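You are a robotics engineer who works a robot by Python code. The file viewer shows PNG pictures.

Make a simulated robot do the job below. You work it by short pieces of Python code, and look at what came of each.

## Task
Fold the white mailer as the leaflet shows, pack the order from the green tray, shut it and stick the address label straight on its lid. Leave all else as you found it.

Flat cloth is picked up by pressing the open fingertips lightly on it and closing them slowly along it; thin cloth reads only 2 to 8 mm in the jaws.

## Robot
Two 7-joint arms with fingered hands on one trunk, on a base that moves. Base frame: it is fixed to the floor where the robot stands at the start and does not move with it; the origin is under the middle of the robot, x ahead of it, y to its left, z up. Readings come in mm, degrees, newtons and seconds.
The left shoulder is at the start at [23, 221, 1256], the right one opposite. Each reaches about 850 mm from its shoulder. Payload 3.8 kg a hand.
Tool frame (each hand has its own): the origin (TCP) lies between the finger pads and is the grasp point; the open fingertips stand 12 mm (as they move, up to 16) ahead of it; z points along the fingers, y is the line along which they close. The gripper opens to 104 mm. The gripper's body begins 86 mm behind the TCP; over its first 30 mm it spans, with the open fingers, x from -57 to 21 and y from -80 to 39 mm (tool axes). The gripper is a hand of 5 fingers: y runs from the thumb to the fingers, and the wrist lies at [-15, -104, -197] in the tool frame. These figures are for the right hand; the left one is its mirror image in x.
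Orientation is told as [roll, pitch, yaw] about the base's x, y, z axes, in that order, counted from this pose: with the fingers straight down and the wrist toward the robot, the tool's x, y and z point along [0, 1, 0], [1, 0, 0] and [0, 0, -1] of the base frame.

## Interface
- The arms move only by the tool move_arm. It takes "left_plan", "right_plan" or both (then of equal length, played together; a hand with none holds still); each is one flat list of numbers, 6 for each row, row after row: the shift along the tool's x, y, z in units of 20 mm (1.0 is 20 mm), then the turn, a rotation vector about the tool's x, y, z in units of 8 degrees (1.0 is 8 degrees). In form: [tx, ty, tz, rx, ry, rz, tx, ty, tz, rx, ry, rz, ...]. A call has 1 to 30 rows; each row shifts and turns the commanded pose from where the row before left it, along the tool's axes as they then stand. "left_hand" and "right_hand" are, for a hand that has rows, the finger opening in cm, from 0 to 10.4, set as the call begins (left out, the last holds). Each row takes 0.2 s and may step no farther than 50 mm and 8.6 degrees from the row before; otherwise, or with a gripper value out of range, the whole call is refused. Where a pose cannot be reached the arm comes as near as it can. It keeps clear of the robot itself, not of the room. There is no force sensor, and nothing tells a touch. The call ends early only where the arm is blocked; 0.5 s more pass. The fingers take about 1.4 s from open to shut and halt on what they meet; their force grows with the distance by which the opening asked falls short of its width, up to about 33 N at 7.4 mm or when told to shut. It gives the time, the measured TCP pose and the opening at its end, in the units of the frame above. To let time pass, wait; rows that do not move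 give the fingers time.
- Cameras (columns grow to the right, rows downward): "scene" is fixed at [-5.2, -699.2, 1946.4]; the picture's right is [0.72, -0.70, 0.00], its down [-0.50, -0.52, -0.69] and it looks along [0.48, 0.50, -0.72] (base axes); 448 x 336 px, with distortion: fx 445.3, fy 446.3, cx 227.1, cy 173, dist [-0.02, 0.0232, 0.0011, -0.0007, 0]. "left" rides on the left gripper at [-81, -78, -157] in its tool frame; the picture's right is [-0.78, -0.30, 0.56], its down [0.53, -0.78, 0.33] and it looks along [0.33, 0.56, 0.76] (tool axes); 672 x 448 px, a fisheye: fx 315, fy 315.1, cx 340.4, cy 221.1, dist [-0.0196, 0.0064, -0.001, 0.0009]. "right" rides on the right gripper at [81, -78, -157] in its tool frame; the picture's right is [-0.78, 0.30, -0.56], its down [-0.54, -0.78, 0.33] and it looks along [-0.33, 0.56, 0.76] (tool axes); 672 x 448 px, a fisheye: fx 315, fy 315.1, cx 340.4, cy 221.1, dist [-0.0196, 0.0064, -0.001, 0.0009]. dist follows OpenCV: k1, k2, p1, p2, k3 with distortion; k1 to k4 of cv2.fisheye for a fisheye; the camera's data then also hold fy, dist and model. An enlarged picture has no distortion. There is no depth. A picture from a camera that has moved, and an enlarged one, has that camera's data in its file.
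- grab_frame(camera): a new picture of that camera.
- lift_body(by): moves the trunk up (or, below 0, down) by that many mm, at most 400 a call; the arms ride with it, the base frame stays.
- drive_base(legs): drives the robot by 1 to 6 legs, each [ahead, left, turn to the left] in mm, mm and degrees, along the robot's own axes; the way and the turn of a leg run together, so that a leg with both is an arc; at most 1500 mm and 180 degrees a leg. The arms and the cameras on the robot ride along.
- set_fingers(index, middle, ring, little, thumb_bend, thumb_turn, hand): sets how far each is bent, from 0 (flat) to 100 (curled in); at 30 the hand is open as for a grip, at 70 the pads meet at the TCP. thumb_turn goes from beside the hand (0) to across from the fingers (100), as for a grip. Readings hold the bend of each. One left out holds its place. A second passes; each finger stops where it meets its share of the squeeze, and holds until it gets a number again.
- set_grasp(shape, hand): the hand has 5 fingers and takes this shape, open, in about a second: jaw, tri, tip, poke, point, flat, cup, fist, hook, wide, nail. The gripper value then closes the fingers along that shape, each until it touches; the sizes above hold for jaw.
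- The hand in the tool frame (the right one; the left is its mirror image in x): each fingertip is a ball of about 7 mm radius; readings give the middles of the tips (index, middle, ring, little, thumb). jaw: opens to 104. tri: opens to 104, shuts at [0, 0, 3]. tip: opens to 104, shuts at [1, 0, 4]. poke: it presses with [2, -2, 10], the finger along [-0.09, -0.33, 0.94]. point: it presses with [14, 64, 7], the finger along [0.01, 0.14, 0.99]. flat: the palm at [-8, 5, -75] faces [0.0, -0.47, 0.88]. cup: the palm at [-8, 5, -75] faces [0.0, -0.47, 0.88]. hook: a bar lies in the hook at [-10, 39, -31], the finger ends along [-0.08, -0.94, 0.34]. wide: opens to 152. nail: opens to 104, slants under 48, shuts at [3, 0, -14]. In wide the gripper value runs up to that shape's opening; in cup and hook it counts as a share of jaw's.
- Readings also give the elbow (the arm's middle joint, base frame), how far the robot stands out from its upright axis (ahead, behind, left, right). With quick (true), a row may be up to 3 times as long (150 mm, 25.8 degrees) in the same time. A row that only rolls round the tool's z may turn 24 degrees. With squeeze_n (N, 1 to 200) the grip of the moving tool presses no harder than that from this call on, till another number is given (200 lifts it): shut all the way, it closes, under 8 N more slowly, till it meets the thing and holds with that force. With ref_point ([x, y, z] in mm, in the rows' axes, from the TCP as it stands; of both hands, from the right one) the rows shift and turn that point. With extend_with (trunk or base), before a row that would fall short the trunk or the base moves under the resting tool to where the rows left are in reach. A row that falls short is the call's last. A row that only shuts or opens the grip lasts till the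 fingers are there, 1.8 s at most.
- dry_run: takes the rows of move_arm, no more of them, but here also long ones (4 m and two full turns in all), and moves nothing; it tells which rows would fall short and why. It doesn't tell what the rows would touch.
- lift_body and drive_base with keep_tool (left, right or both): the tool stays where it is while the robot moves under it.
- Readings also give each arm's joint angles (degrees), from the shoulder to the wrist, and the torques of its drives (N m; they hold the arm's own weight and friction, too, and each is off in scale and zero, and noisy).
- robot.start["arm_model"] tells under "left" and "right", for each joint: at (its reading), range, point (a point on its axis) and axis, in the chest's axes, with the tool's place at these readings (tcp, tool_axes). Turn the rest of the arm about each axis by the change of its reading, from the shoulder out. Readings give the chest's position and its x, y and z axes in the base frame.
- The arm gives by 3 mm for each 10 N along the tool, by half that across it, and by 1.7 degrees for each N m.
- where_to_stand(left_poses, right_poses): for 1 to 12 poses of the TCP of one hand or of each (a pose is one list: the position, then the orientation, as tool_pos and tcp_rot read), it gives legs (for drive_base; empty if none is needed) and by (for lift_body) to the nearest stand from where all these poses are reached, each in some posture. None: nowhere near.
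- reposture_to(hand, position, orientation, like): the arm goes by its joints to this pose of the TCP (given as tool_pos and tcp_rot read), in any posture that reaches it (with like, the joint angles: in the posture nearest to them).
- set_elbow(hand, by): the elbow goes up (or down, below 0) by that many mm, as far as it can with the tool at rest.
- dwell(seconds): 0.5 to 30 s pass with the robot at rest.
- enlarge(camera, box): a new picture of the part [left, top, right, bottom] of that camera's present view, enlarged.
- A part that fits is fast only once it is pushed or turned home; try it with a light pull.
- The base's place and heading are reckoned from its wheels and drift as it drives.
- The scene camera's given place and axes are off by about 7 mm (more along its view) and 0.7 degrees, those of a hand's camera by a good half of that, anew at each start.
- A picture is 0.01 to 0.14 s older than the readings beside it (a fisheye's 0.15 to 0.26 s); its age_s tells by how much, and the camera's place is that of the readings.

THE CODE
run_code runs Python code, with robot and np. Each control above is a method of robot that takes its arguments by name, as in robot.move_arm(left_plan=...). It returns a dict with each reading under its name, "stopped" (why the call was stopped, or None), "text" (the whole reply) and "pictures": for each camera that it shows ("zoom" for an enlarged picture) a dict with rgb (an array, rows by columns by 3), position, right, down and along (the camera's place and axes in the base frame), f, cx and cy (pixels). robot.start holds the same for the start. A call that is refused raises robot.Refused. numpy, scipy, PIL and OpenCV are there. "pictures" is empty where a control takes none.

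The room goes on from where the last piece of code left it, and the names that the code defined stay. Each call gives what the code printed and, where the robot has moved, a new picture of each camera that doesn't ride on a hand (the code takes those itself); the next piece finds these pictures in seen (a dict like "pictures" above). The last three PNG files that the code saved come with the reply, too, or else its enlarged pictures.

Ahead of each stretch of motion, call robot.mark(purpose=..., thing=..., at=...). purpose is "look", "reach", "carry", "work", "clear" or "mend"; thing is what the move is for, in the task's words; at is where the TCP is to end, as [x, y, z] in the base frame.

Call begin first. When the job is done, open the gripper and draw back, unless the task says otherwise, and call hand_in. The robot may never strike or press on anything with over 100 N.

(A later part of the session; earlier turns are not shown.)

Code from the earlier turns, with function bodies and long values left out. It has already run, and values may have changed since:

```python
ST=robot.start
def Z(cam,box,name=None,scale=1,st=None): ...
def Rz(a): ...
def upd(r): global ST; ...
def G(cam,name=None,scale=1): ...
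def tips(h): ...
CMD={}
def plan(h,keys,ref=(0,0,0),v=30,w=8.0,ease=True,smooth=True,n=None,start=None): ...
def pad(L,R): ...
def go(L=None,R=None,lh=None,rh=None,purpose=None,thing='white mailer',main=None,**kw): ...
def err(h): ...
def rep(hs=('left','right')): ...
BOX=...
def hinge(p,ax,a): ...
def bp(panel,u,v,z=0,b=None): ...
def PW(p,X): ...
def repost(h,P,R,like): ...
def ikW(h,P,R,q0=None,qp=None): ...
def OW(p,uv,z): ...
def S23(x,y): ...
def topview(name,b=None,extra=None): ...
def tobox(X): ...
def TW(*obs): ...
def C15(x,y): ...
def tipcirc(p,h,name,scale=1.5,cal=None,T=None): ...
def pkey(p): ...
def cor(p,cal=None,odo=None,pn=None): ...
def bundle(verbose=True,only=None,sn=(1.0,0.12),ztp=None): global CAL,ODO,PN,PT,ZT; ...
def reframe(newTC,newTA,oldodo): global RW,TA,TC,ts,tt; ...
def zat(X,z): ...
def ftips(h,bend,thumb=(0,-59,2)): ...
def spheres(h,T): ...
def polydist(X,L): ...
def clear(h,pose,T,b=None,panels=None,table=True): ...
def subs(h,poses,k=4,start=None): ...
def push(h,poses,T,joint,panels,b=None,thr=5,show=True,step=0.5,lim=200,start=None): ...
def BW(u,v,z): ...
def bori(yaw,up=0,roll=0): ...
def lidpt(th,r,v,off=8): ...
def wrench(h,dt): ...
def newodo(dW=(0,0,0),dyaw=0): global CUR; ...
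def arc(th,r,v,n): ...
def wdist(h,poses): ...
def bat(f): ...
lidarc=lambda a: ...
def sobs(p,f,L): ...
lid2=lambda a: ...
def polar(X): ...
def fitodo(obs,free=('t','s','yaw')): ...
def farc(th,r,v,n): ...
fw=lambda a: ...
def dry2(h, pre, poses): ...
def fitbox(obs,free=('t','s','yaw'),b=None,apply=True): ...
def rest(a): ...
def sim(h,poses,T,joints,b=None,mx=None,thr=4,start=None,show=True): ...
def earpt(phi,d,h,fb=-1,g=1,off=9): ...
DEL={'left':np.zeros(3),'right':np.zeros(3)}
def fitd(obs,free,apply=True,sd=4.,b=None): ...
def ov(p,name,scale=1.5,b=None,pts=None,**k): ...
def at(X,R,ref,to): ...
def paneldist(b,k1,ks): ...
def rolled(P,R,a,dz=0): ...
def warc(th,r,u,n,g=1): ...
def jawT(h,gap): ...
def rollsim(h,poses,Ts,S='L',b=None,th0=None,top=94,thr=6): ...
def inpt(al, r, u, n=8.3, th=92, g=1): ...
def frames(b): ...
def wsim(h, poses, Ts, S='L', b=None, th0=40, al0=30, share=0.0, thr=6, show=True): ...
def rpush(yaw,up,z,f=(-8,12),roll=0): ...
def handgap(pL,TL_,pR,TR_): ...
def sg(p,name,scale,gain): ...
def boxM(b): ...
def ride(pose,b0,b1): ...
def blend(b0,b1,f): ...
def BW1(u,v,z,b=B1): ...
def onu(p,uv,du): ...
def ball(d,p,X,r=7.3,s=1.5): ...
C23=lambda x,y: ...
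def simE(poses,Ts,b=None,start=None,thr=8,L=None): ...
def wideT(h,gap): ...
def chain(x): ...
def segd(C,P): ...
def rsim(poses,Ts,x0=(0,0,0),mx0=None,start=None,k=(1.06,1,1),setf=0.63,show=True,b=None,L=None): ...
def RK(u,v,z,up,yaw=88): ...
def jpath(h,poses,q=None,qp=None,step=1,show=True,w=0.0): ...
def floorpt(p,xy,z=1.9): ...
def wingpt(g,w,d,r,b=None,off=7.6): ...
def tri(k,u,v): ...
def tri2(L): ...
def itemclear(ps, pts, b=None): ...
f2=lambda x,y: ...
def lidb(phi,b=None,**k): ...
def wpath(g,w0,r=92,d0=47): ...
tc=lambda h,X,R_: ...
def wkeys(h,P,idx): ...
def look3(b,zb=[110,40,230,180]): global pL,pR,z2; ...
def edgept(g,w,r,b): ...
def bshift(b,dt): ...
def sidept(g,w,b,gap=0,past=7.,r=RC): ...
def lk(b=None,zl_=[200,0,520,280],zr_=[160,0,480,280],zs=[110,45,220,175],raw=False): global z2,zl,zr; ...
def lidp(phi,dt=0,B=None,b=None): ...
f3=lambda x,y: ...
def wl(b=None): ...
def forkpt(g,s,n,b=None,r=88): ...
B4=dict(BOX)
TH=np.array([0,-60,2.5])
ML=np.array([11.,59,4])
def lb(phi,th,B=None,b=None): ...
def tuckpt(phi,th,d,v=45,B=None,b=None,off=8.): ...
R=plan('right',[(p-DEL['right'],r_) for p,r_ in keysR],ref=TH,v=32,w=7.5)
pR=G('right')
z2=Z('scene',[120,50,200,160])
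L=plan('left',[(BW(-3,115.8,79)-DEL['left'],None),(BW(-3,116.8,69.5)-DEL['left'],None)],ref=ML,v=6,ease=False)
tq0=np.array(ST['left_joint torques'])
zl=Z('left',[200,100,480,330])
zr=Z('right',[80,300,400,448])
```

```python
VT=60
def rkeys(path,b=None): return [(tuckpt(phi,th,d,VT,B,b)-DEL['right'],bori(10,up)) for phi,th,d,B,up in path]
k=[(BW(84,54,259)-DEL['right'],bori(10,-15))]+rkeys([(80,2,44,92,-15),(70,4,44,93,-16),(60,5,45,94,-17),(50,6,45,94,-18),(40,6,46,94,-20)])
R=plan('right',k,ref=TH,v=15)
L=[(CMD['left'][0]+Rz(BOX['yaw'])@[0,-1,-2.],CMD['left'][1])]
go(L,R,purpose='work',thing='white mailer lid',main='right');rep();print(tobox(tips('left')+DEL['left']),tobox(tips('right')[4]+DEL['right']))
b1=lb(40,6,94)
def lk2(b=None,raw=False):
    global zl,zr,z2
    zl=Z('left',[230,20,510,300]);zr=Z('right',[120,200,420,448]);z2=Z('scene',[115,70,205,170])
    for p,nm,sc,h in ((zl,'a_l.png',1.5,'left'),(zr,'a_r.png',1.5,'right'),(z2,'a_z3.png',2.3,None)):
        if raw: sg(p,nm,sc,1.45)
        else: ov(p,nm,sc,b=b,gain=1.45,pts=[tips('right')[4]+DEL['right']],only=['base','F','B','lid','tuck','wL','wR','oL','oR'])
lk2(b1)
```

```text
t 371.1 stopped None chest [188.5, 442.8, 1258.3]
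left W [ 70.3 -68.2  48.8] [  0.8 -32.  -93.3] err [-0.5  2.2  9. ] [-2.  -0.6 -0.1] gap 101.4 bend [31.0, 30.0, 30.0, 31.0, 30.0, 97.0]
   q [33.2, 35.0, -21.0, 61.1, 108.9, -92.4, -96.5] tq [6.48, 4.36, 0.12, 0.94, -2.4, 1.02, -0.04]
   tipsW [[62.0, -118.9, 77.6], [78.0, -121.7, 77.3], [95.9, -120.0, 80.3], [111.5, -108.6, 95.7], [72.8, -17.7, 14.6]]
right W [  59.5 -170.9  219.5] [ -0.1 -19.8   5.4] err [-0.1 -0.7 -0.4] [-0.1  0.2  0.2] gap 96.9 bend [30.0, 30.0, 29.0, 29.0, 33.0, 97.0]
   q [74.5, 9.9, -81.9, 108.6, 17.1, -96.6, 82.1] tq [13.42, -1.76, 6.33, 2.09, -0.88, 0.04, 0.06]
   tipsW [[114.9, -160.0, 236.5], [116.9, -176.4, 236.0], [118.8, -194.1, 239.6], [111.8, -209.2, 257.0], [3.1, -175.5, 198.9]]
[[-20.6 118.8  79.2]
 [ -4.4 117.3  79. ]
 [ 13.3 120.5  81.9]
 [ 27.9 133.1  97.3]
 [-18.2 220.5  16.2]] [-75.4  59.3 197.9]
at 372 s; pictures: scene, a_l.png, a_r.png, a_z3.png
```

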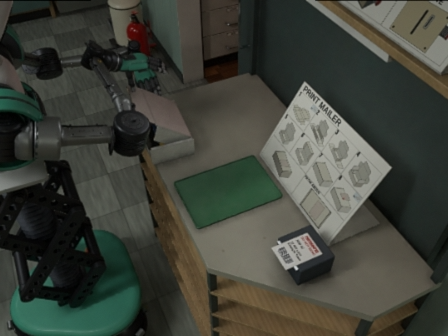

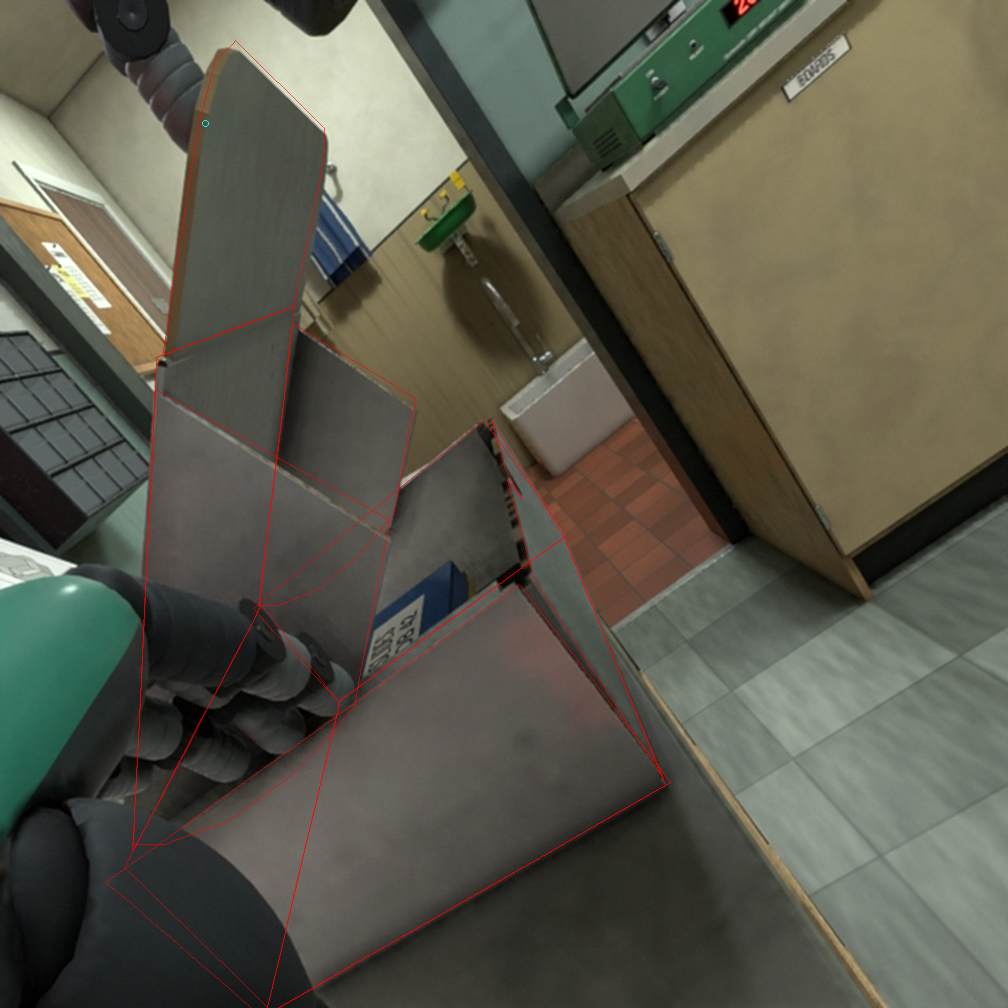

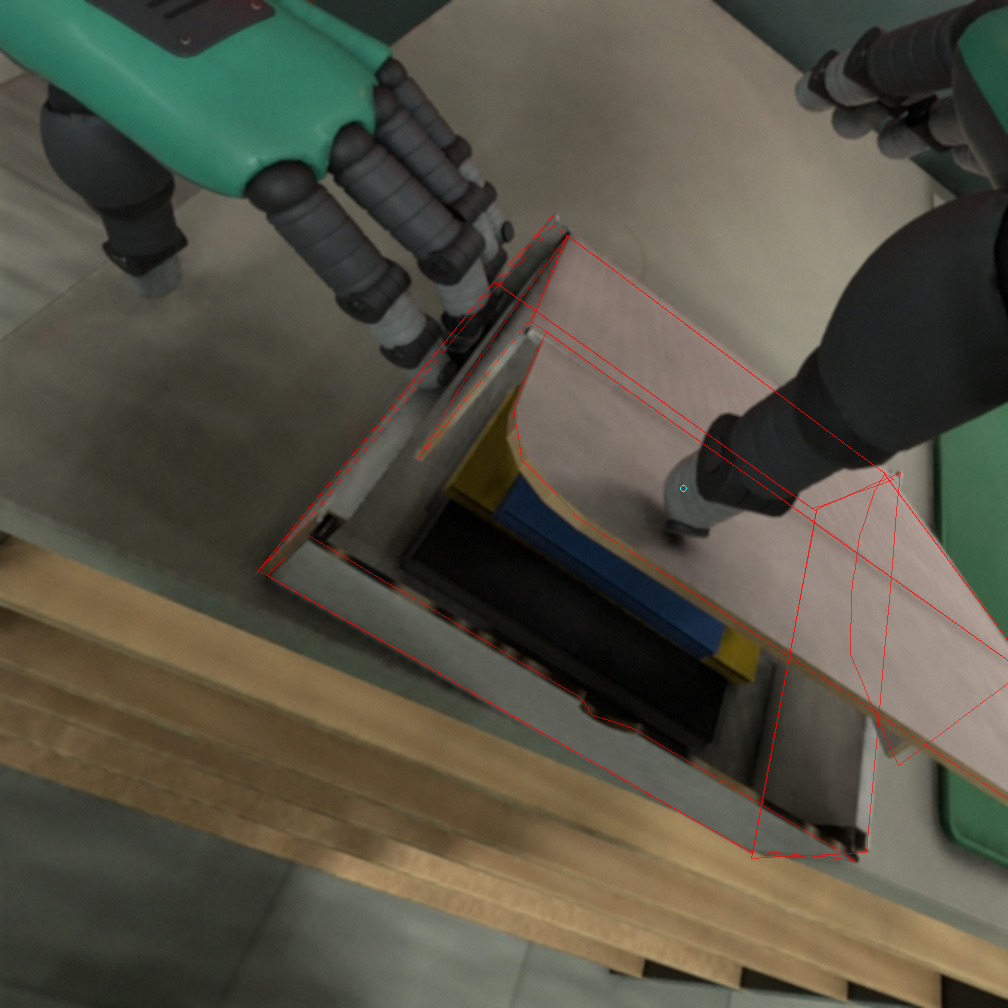

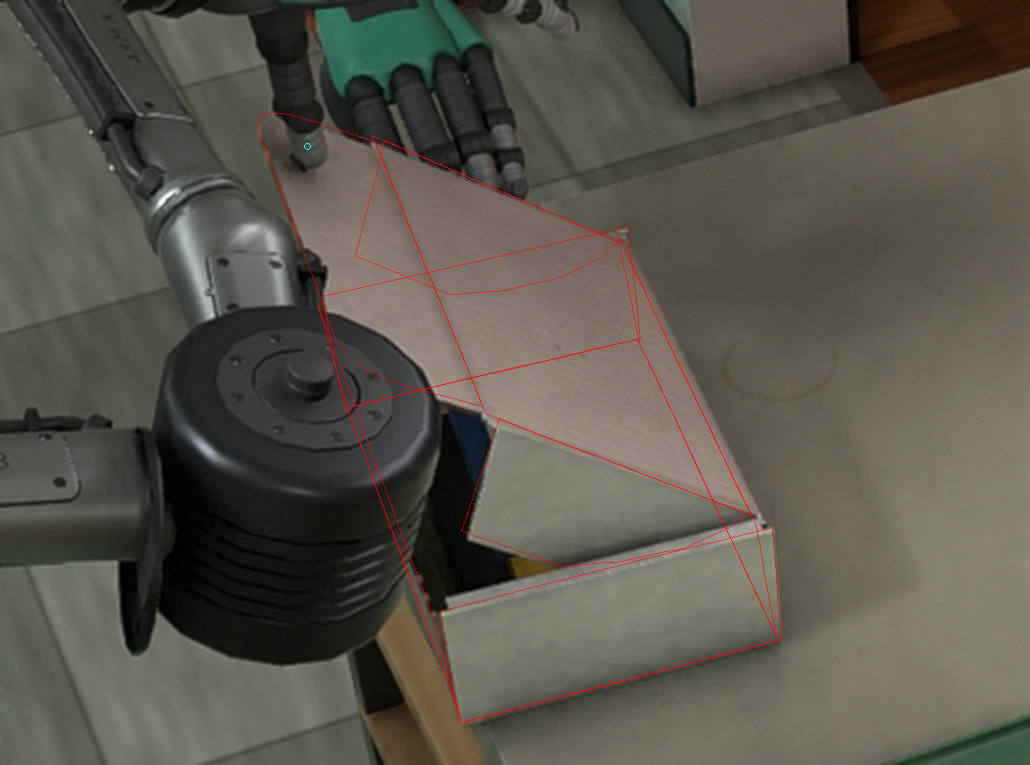

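```python
R=plan('right',rkeys([(30,7,46,94,-22),(20,7,46,94,-25),(10,8,47,94,-29),(2,10,47,94,-32),(1.5,27,47,94,-35),(3.5,50,47,93.5,-35)]),ref=TH,v=14)
go(R=R,purpose='work',thing='white mailer tuck flap');rep();print(tobox(tips('left')[:3]+DEL['left']),tobox(tips('right')[4]+DEL['right']))
lk2(lb(3.5,50,93.5))
```

```text
t 374.9 stopped None chest [187.7, 444.6, 1258.7]
left W [ 70.2 -68.7  49.2] [  0.8 -32.  -93.2] err [-0.6  1.7  9.4] [-2.  -0.6  0. ] gap 101.2 bend [31.0, 30.0, 30.0, 31.0, 30.0, 97.0]
   q [33.3, 34.8, -21.1, 60.7, 108.8, -92.3, -96.7] tq [6.38, 5.8, 0.45, 0.44, -2.44, 0.69, -0.13]
   tipsW [[61.9, -119.4, 78.0], [77.9, -122.1, 77.7], [95.9, -120.4, 80.7], [111.5, -109.0, 96.1], [72.6, -18.1, 15.0]]
right W [  12.3 -167.9   90. ] [  0.2 -34.7   5.3] err [-2.3 -0.2  0.9] [0.1 0.3 0.2] gap 90.6 bend [30.0, 30.0, 29.0, 29.0, 38.0, 97.0]
   q [64.3, 8.0, -105.9, 106.5, -12.8, -96.7, 102.2] tq [10.36, -0.18, 3.58, 1.35, -0.32, -0.4, -0.08]
   tipsW [[61.4, -157.7, 120.9], [63.6, -174.1, 120.4], [64.5, -191.9, 123.9], [53.4, -207.4, 138.5], [-30.7, -170.2, 58.0]]
[[-20.6 118.3  79.6]
 [ -4.5 116.8  79.4]
 [ 13.3 120.   82.3]] [-109.5   61.7   57. ]
at 375 s; pictures: scene, a_l.png, a_r.png, a_z3.png
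```

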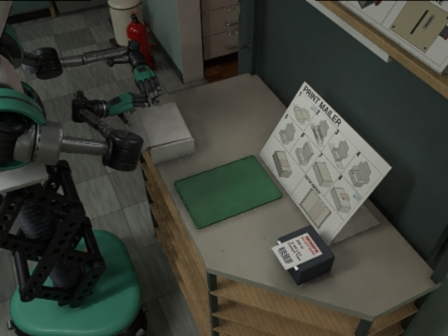

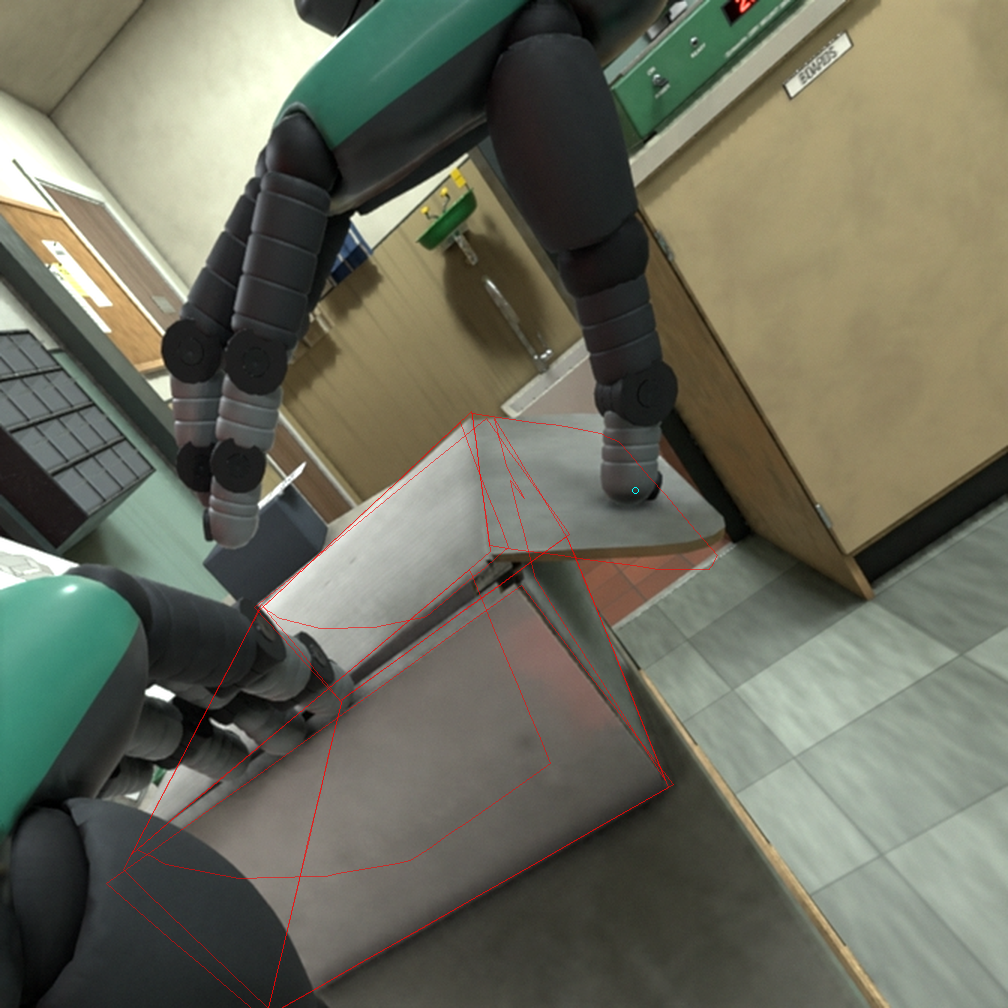

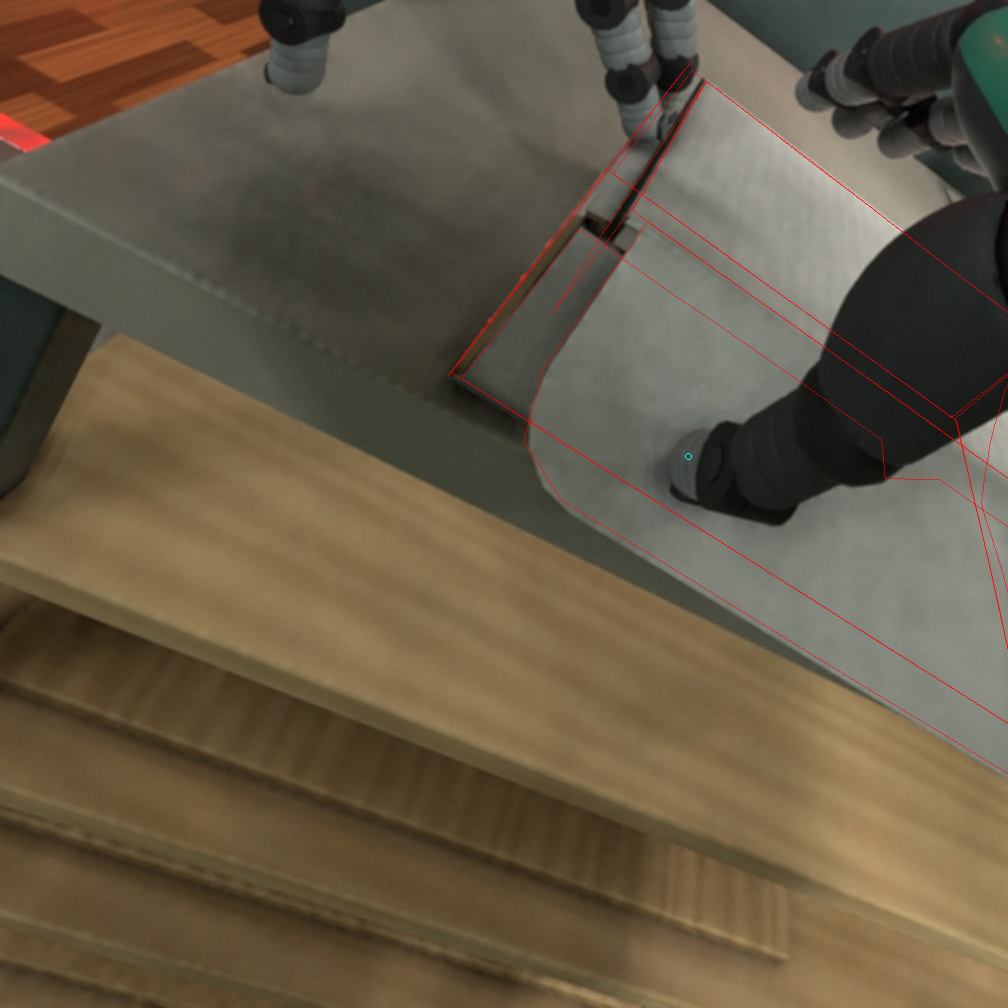

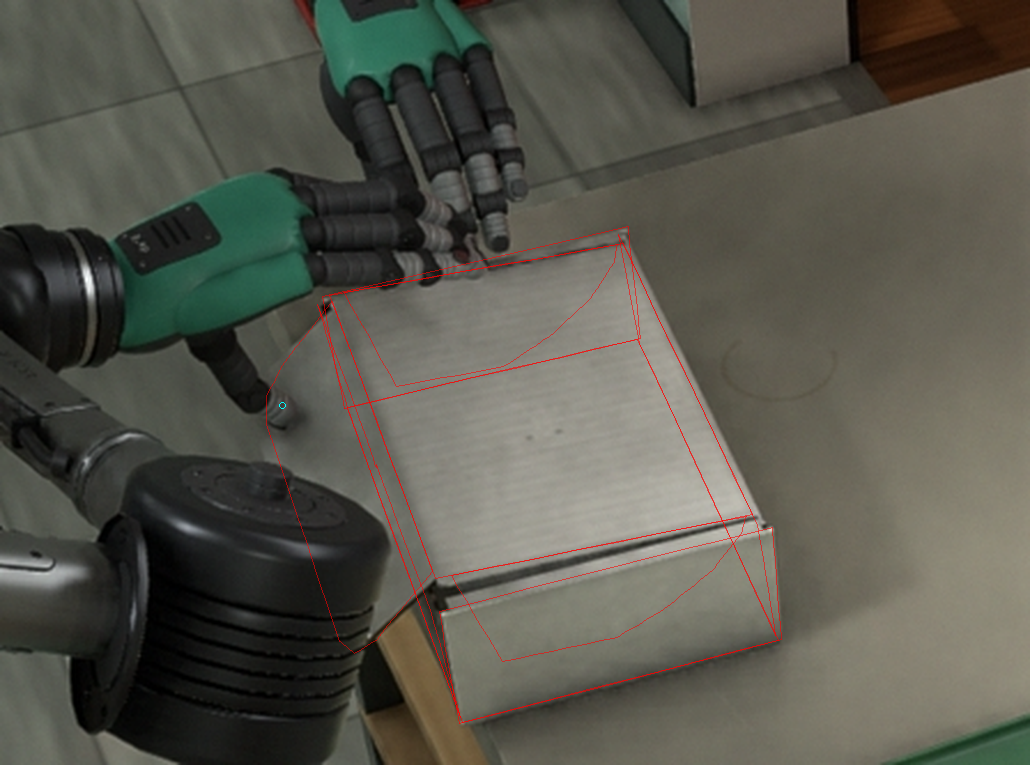

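```python
obs=sobs(zl,C15,[(491,556,'tuck',290,101),(722,535,'tuck',354,80),(471,414,'lid',290,-106),(669,786,'oL',-76.5,117.5),(515,585,'oL',-76.5,188),(523,563,'F',-144,114)])
obs+=sobs(zr,C15,[(452,378,'oL',-76.5,117.5),(583,228,'F',-144,114),(640,227,'tuck',290,101),(703,80,'lid',145,106),(541,487,'tuck',348,95),(574,517,'tuck',354,80)])
obs+=sobs(z2,C23,[(436,581,'lid',290,-106),(756,518,'lid',145,-106),(443,612,'oR',-76.5,-188),(461,722,'oR',-76.5,-117.5),(779,639,'oR',76.5,-117.5),(621,241,'lid',145,106)])
b=fitd(obs,['t','s','yaw','F','B','lid','tuck'],b=lb(3,45,93.5),apply=False,sd=2.5);print(180-b['B']-b['lid'])
def tl(b,h='right',i=4):
    Fm=frames(b)['tuck'];y=(tips(h)[i]+DEL[h]-Fm[:3,3])@Fm[:3,:3]/0.988;print('thumb d,v,off',np.round([y[0]-290,y[1],y[2]],1))
tl(b);print(ST['right_fingertips'][4]);ov(zl,'a_l.png',1.5,b=b,gain=1.45,pts=[tips('right')[4]+DEL['right']],only=['base','F','B','lid','tuck','oL'])
```

```text
{'t': 72.2, 's': -239.4, 'yaw': -4.3, 'F': 86.7, 'B': 93.3, 'lid': 84.3, 'tuck': 41.9} hand offsets {'left': array([-2.5, -2. ,  0.1]), 'right': array([-0.8,  1.9, -2.4])} res [ 1.7  1.   3.1  1.1  0.3 10.8  0.2  2.   4.8  2.9 20.8  4.3  1.   2.2  0.8  0.6  1.5  0.7]
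2.396379640590311
thumb d,v,off [40.4 62.6 -6.7]
[1.7, -53.6, 1.9]
at 375 s; pictures: a_l.png
```

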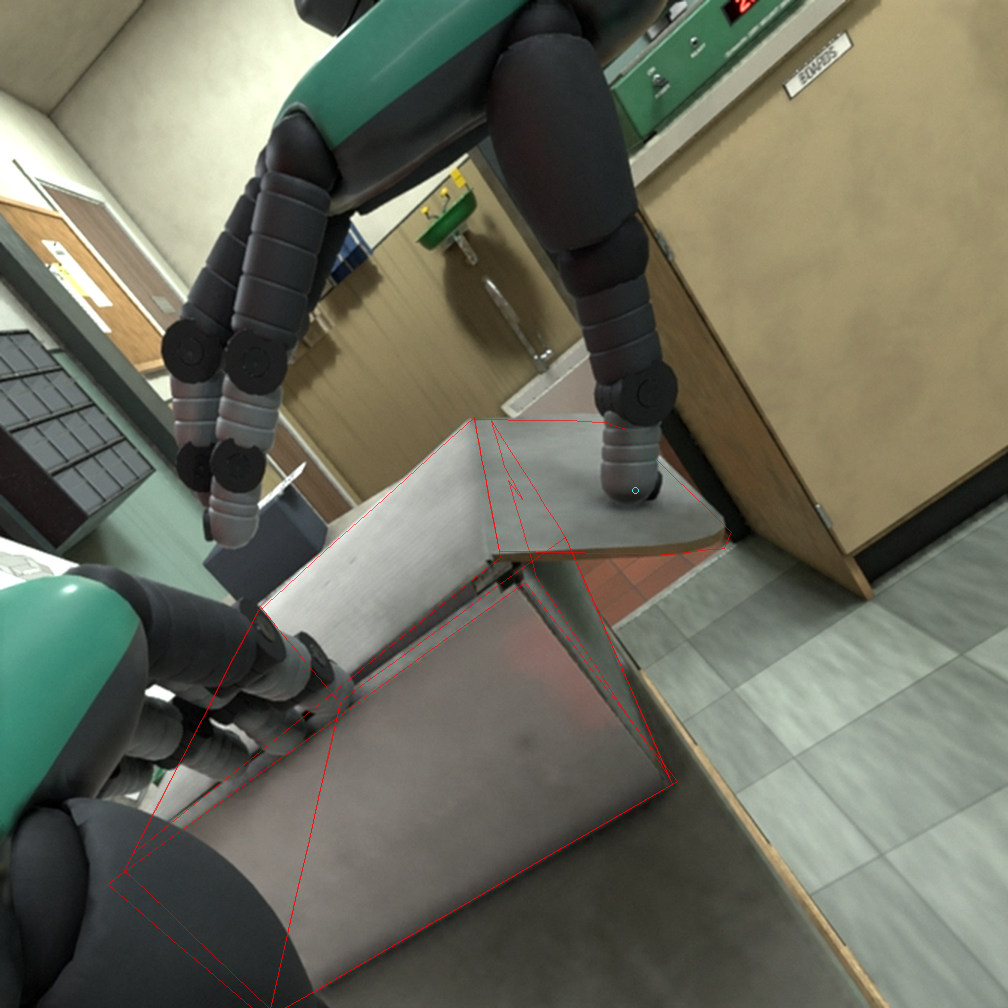

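```python
TH2=np.array([1.5,-56,2.])
def rk(path): return [(tuckpt(phi,th,d,61,B,off=7.2)-DEL['right'],bori(10,up)) for phi,th,d,B,up in path]
R=plan('right',rk([(3.5,54,41,93,-35),(8,66,40.5,92,-35),(16,77,39.5,91,-34),(24,87,39,89.5,-33),(29,93,38.5,88.5,-32)]),ref=TH2,v=8)
print(len(R),[tobox(p+r_@TH2).round().tolist() for p,r_ in R])
go(R=R,purpose='work',thing='white mailer tuck flap');upd(robot.dwell(seconds=0.5));rep();print(ST['right_fingertips'][4],tobox(tips('left')[:3]+DEL['left']),tobox(tips('right')[4]+DEL['right']))
DEL['left']=np.array([-1.,-1,1]);lk2(lb(29,93,88.5))
```

```text
10 [[-104.0, 60.0, 54.0], [-98.0, 60.0, 59.0], [-95.0, 60.0, 66.0], [-92.0, 60.0, 73.0], [-90.0, 60.0, 81.0], [-86.0, 60.0, 88.0], [-83.0, 60.0, 94.0], [-79.0, 60.0, 101.0], [-74.0, 60.0, 108.0], [-72.0, 60.0, 111.0]]
t 378.5 stopped None chest [189.0, 443.1, 1259.3]
left W [ 70.1 -69.9  50. ] [  0.9 -31.9 -93.3] err [-0.7  0.5 10.2] [-1.9 -0.7 -0. ] gap 100.8 bend [31.0, 30.0, 30.0, 31.0, 30.0, 97.0]
   q [33.3, 34.8, -21.2, 60.6, 108.8, -92.3, -96.8] tq [6.75, 5.91, 0.44, 0.8, -2.6, 0.97, -0.03]
   tipsW [[61.7, -120.6, 78.7], [78.0, -122.2, 79.5], [95.7, -121.7, 81.5], [111.2, -110.3, 96.9], [72.6, -19.3, 15.9]]
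right W [  51.8 -172.8  143.5] [ -0.2 -32.    5.3] err [-0.3 -1.2  1.2] [-0.2 -0.  -0. ] gap 92.7 bend [30.0, 30.0, 29.0, 29.0, 38.0, 97.0]
   q [69.3, 10.7, -97.9, 108.0, -4.1, -93.5, 95.5] tq [13.32, -2.81, 5.91, 2.97, -1.06, -0.23, 0.11]
   tipsW [[102.3, -162.5, 172.0], [104.4, -178.9, 171.6], [105.4, -196.6, 175.2], [94.9, -212.0, 190.4], [6.6, -175.9, 112.9]]
[1.2, -54.6, 2.0] [[-20.7 117.   80.3]
 [ -4.4 116.8  81.1]
 [ 13.2 118.7  83.1]] [-71.9  59.2 111.9]
at 379 s; pictures: scene, a_l.png, a_r.png, a_z3.png
```

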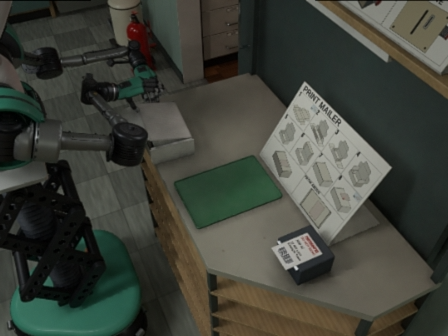

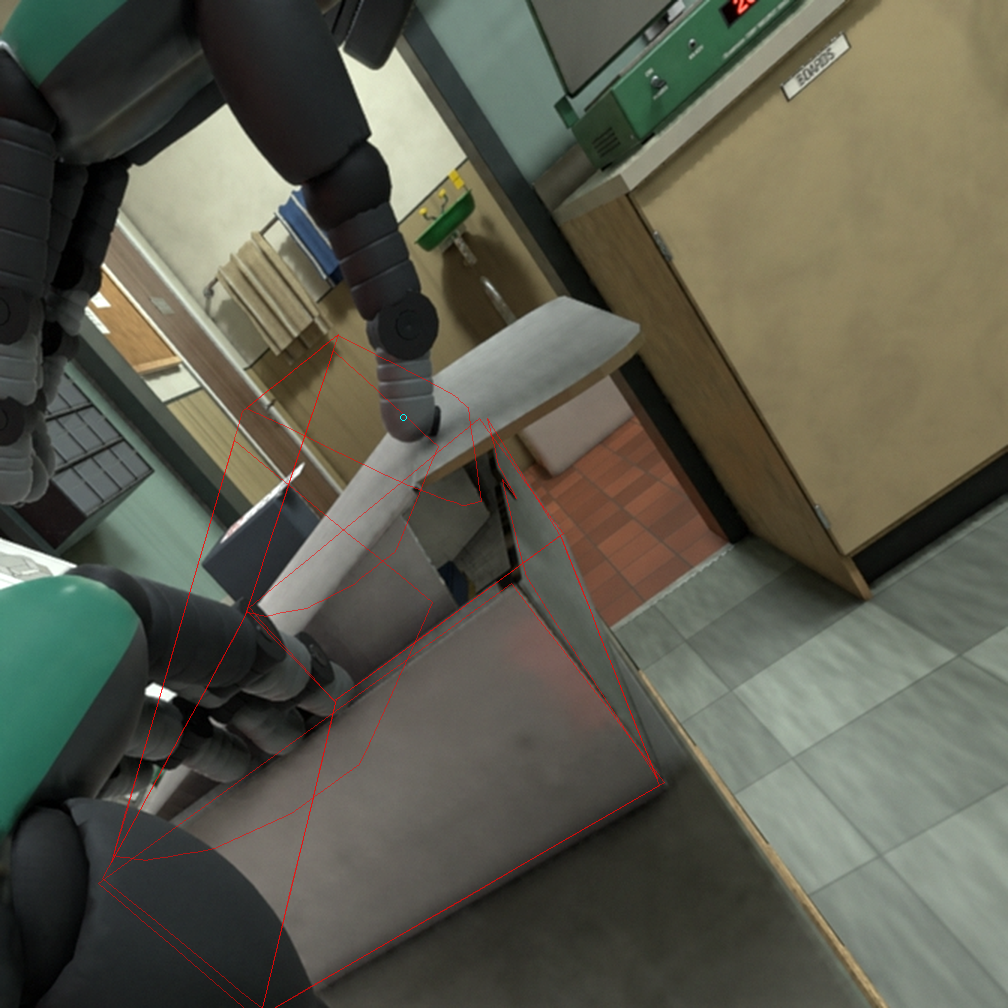

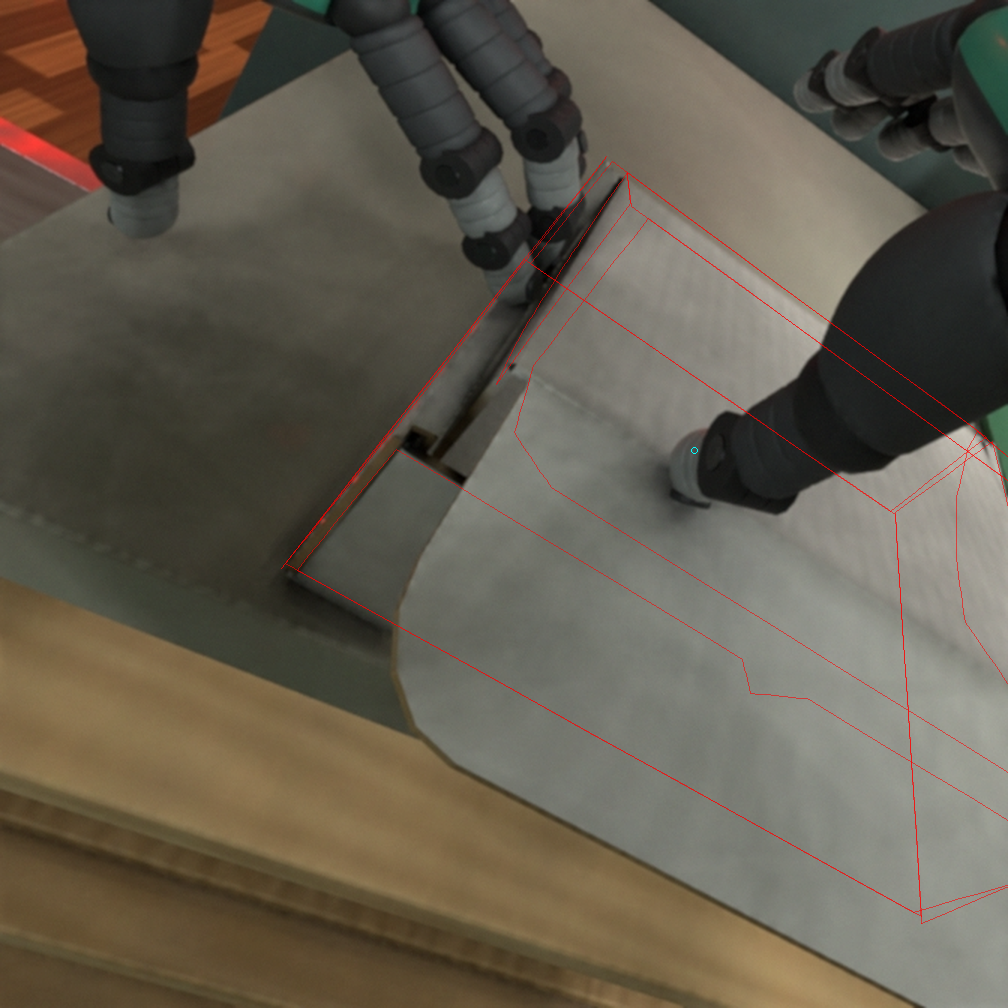

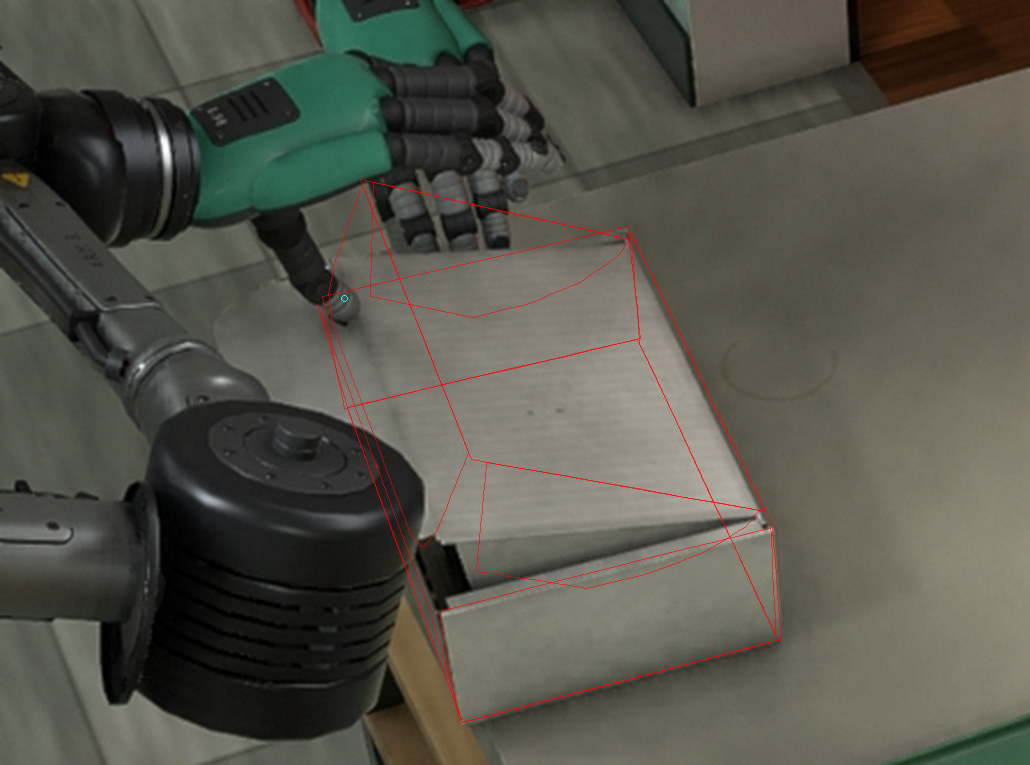

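```python
obs=sobs(zl,C15,[(416,487,'tuck',290,101),(640,333,'tuck',354,80),(563,296,'tuck',354,-80),(667,786,'oL',-76.5,117.5),(513,585,'oL',-76.5,188),(520,568,'F',-144,114),(403,517,'wL',283,106)])
obs+=sobs(zr,C15,[(288,574,'oL',-76.5,117.5),(401,449,'F',-144,114),(526,385,'tuck',290,101),(625,177,'lid',145,106),(456,765,'tuck',354,80),(511,371,'lid',290,106)])
obs+=sobs(z2,C23,[(456,545,'wR',283,-106),(756,518,'lid',145,-106),(443,612,'oR',-76.5,-188),(461,722,'oR',-76.5,-117.5),(779,639,'oR',76.5,-117.5),(623,241,'lid',145,106)])
b=fitd(obs,['t','s','yaw','F','B','lid','tuck'],b=lb(13,25,93),apply=False,sd=2.5);print(180-b['B']-b['lid']);tl(b)
ov(zl,'a_l.png',1.5,b=b,gain=1.45,pts=[tips('right')[4]+DEL['right']],only=['base','F','B','lid','tuck','oL','wL'])
```

```text
{'t': 71.9, 's': -240.1, 'yaw': -4.2, 'F': 86.8, 'B': 92.5, 'lid': 76.2, 'tuck': 17.2} hand offsets {'left': array([-2.3, -2.9,  0.2]), 'right': array([-2.2,  1.8, -0.6])} res [2.5 5.1 0.8 2.6 1.8 6.3 1.8 1.2 2.1 2.4 1.1 2.4 0.4 1.  2.1 0.8 1.1 1.5 0.9]
11.355977819248167
thumb d,v,off [ -0.   60.5 -12.3]
at 379 s; pictures: a_l.png
```

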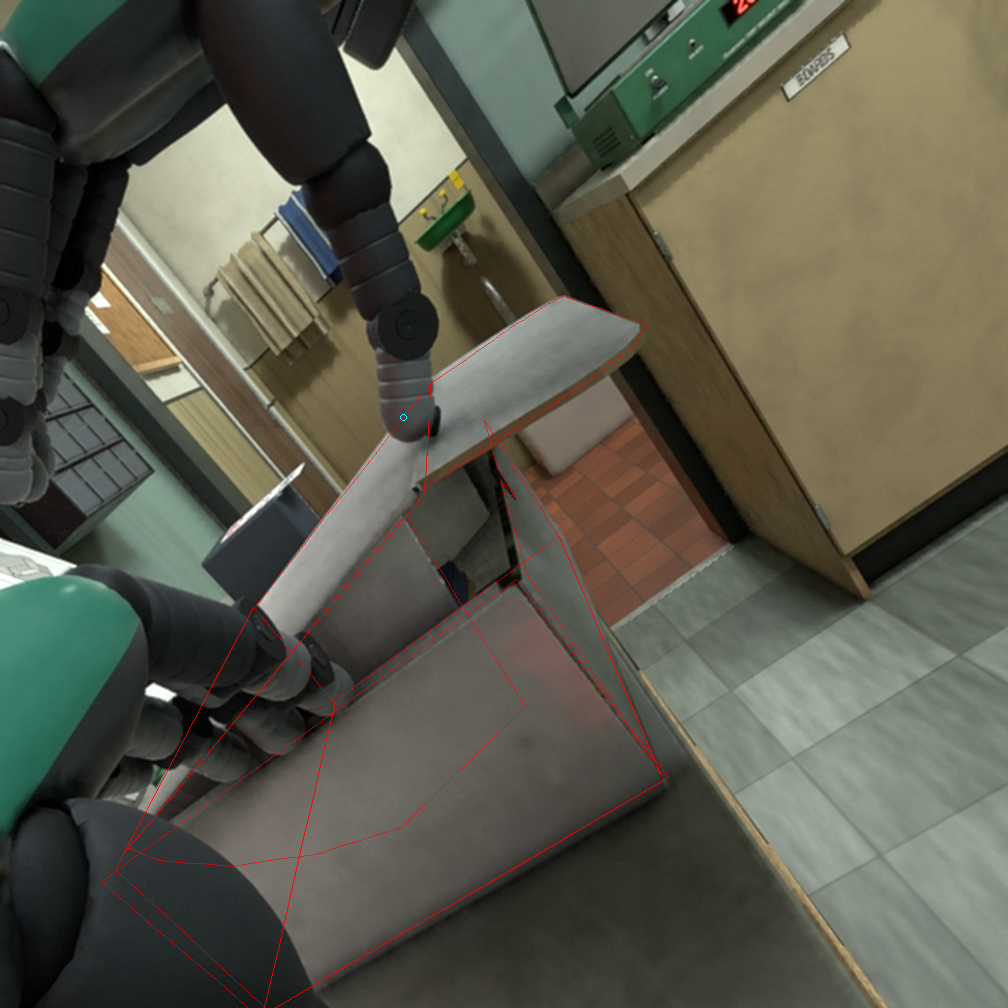

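```python
za=Z('right',[250,215,340,305]);sg(za,'a_r.png',1.5,1.8);zb=Z('left',[280,170,360,250]);sg(zb,'a_l.png',1.5,1.9);zc=Z('left',[310,110,380,170]);sg(zc,'a_z3.png',1.2,1.6)
```

```text
at 383 s; pictures: a_r.png, a_l.png, a_z3.png
```

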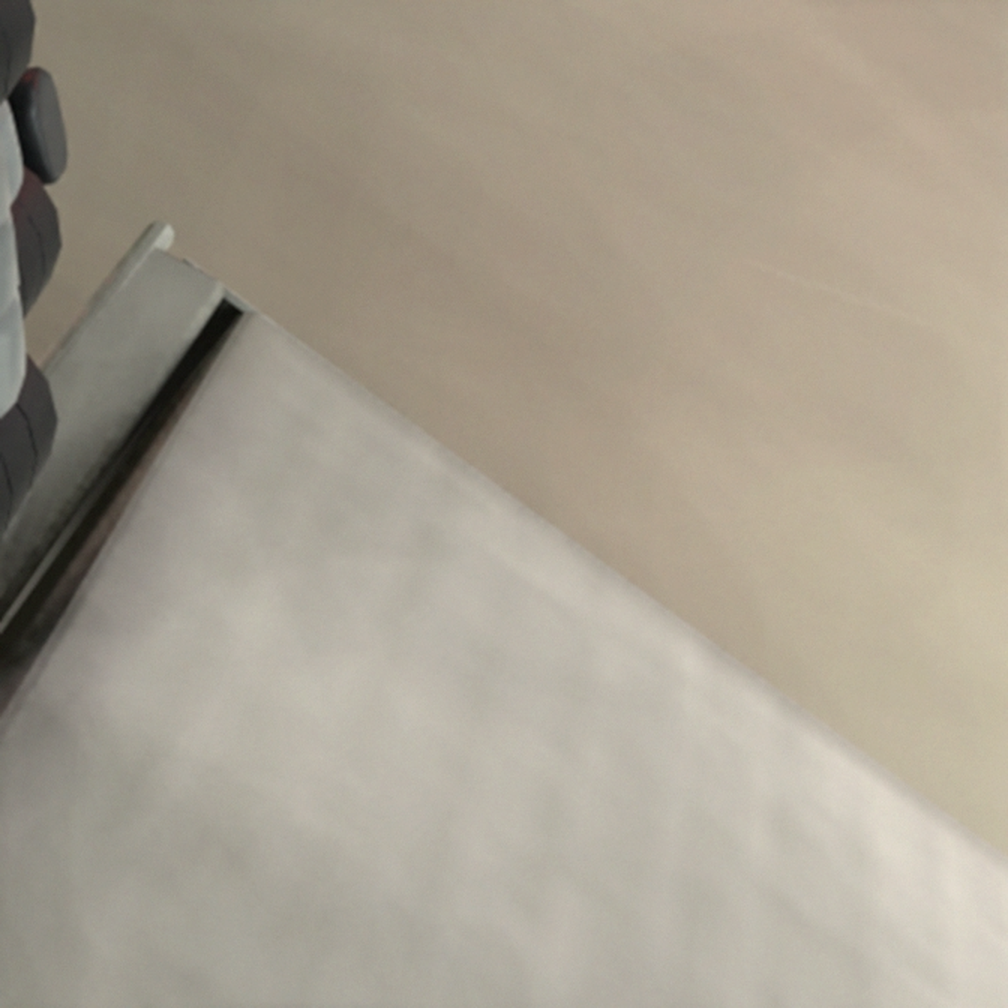

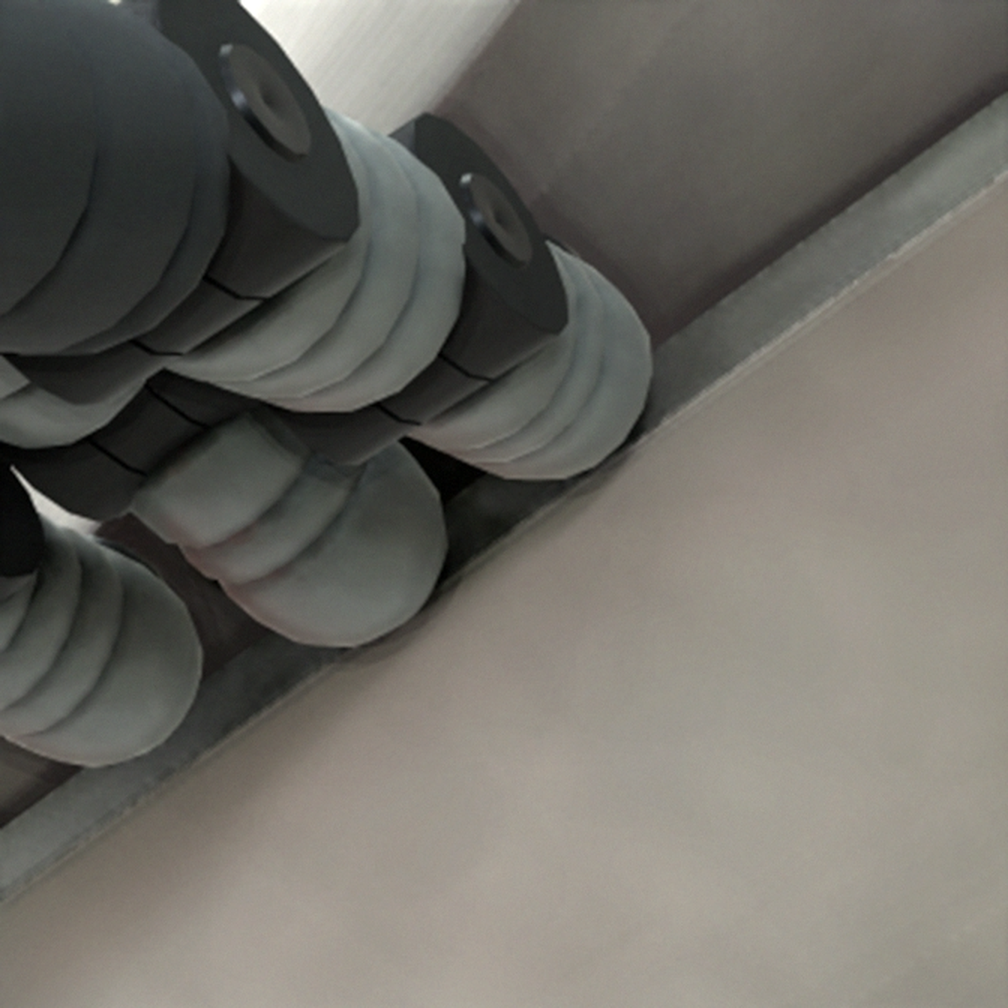

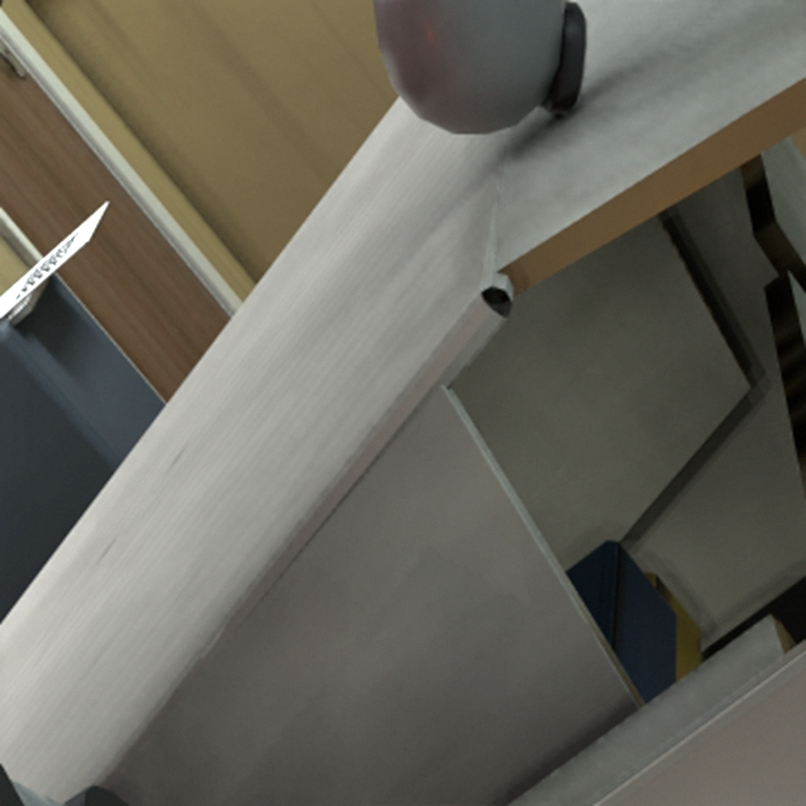

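```python
B4.update(t=72.0,s=-239.8,yaw=-4.3,F=86.7);BOX.update(t=72.0,s=-239.8,yaw=-4.3,F=86.7);DEL['left']=np.array([-2.3,-2.5,0.2]);DEL['right']=np.array([-1.5,1.8,-1.2])
TH2=np.array(ST['right_fingertips'][4])
R=plan('right',[(BW(-85,61,135)-DEL['right'],bori(10,-30)),(BW(-120,61,150)-DEL['right'],bori(10,-28))],ref=TH2,v=16)
go(R=R,purpose='mend',thing='white mailer tuck flap');upd(robot.dwell(seconds=0.5));print(ST['right_fingertips'][4],tobox(tips('left')[:3]+DEL['left']),tobox(tips('right')[4]+DEL['right']))
lk2(raw=True)
```

```text
[0.0, -58.6, 1.7] [[-21.1 115.6  79.1]
 [ -5.1 114.7  78.2]
 [ 12.8 117.   81.9]] [-121.7   56.4  148.2]
at 386 s; pictures: scene, a_l.png, a_r.png, a_z3.png
```

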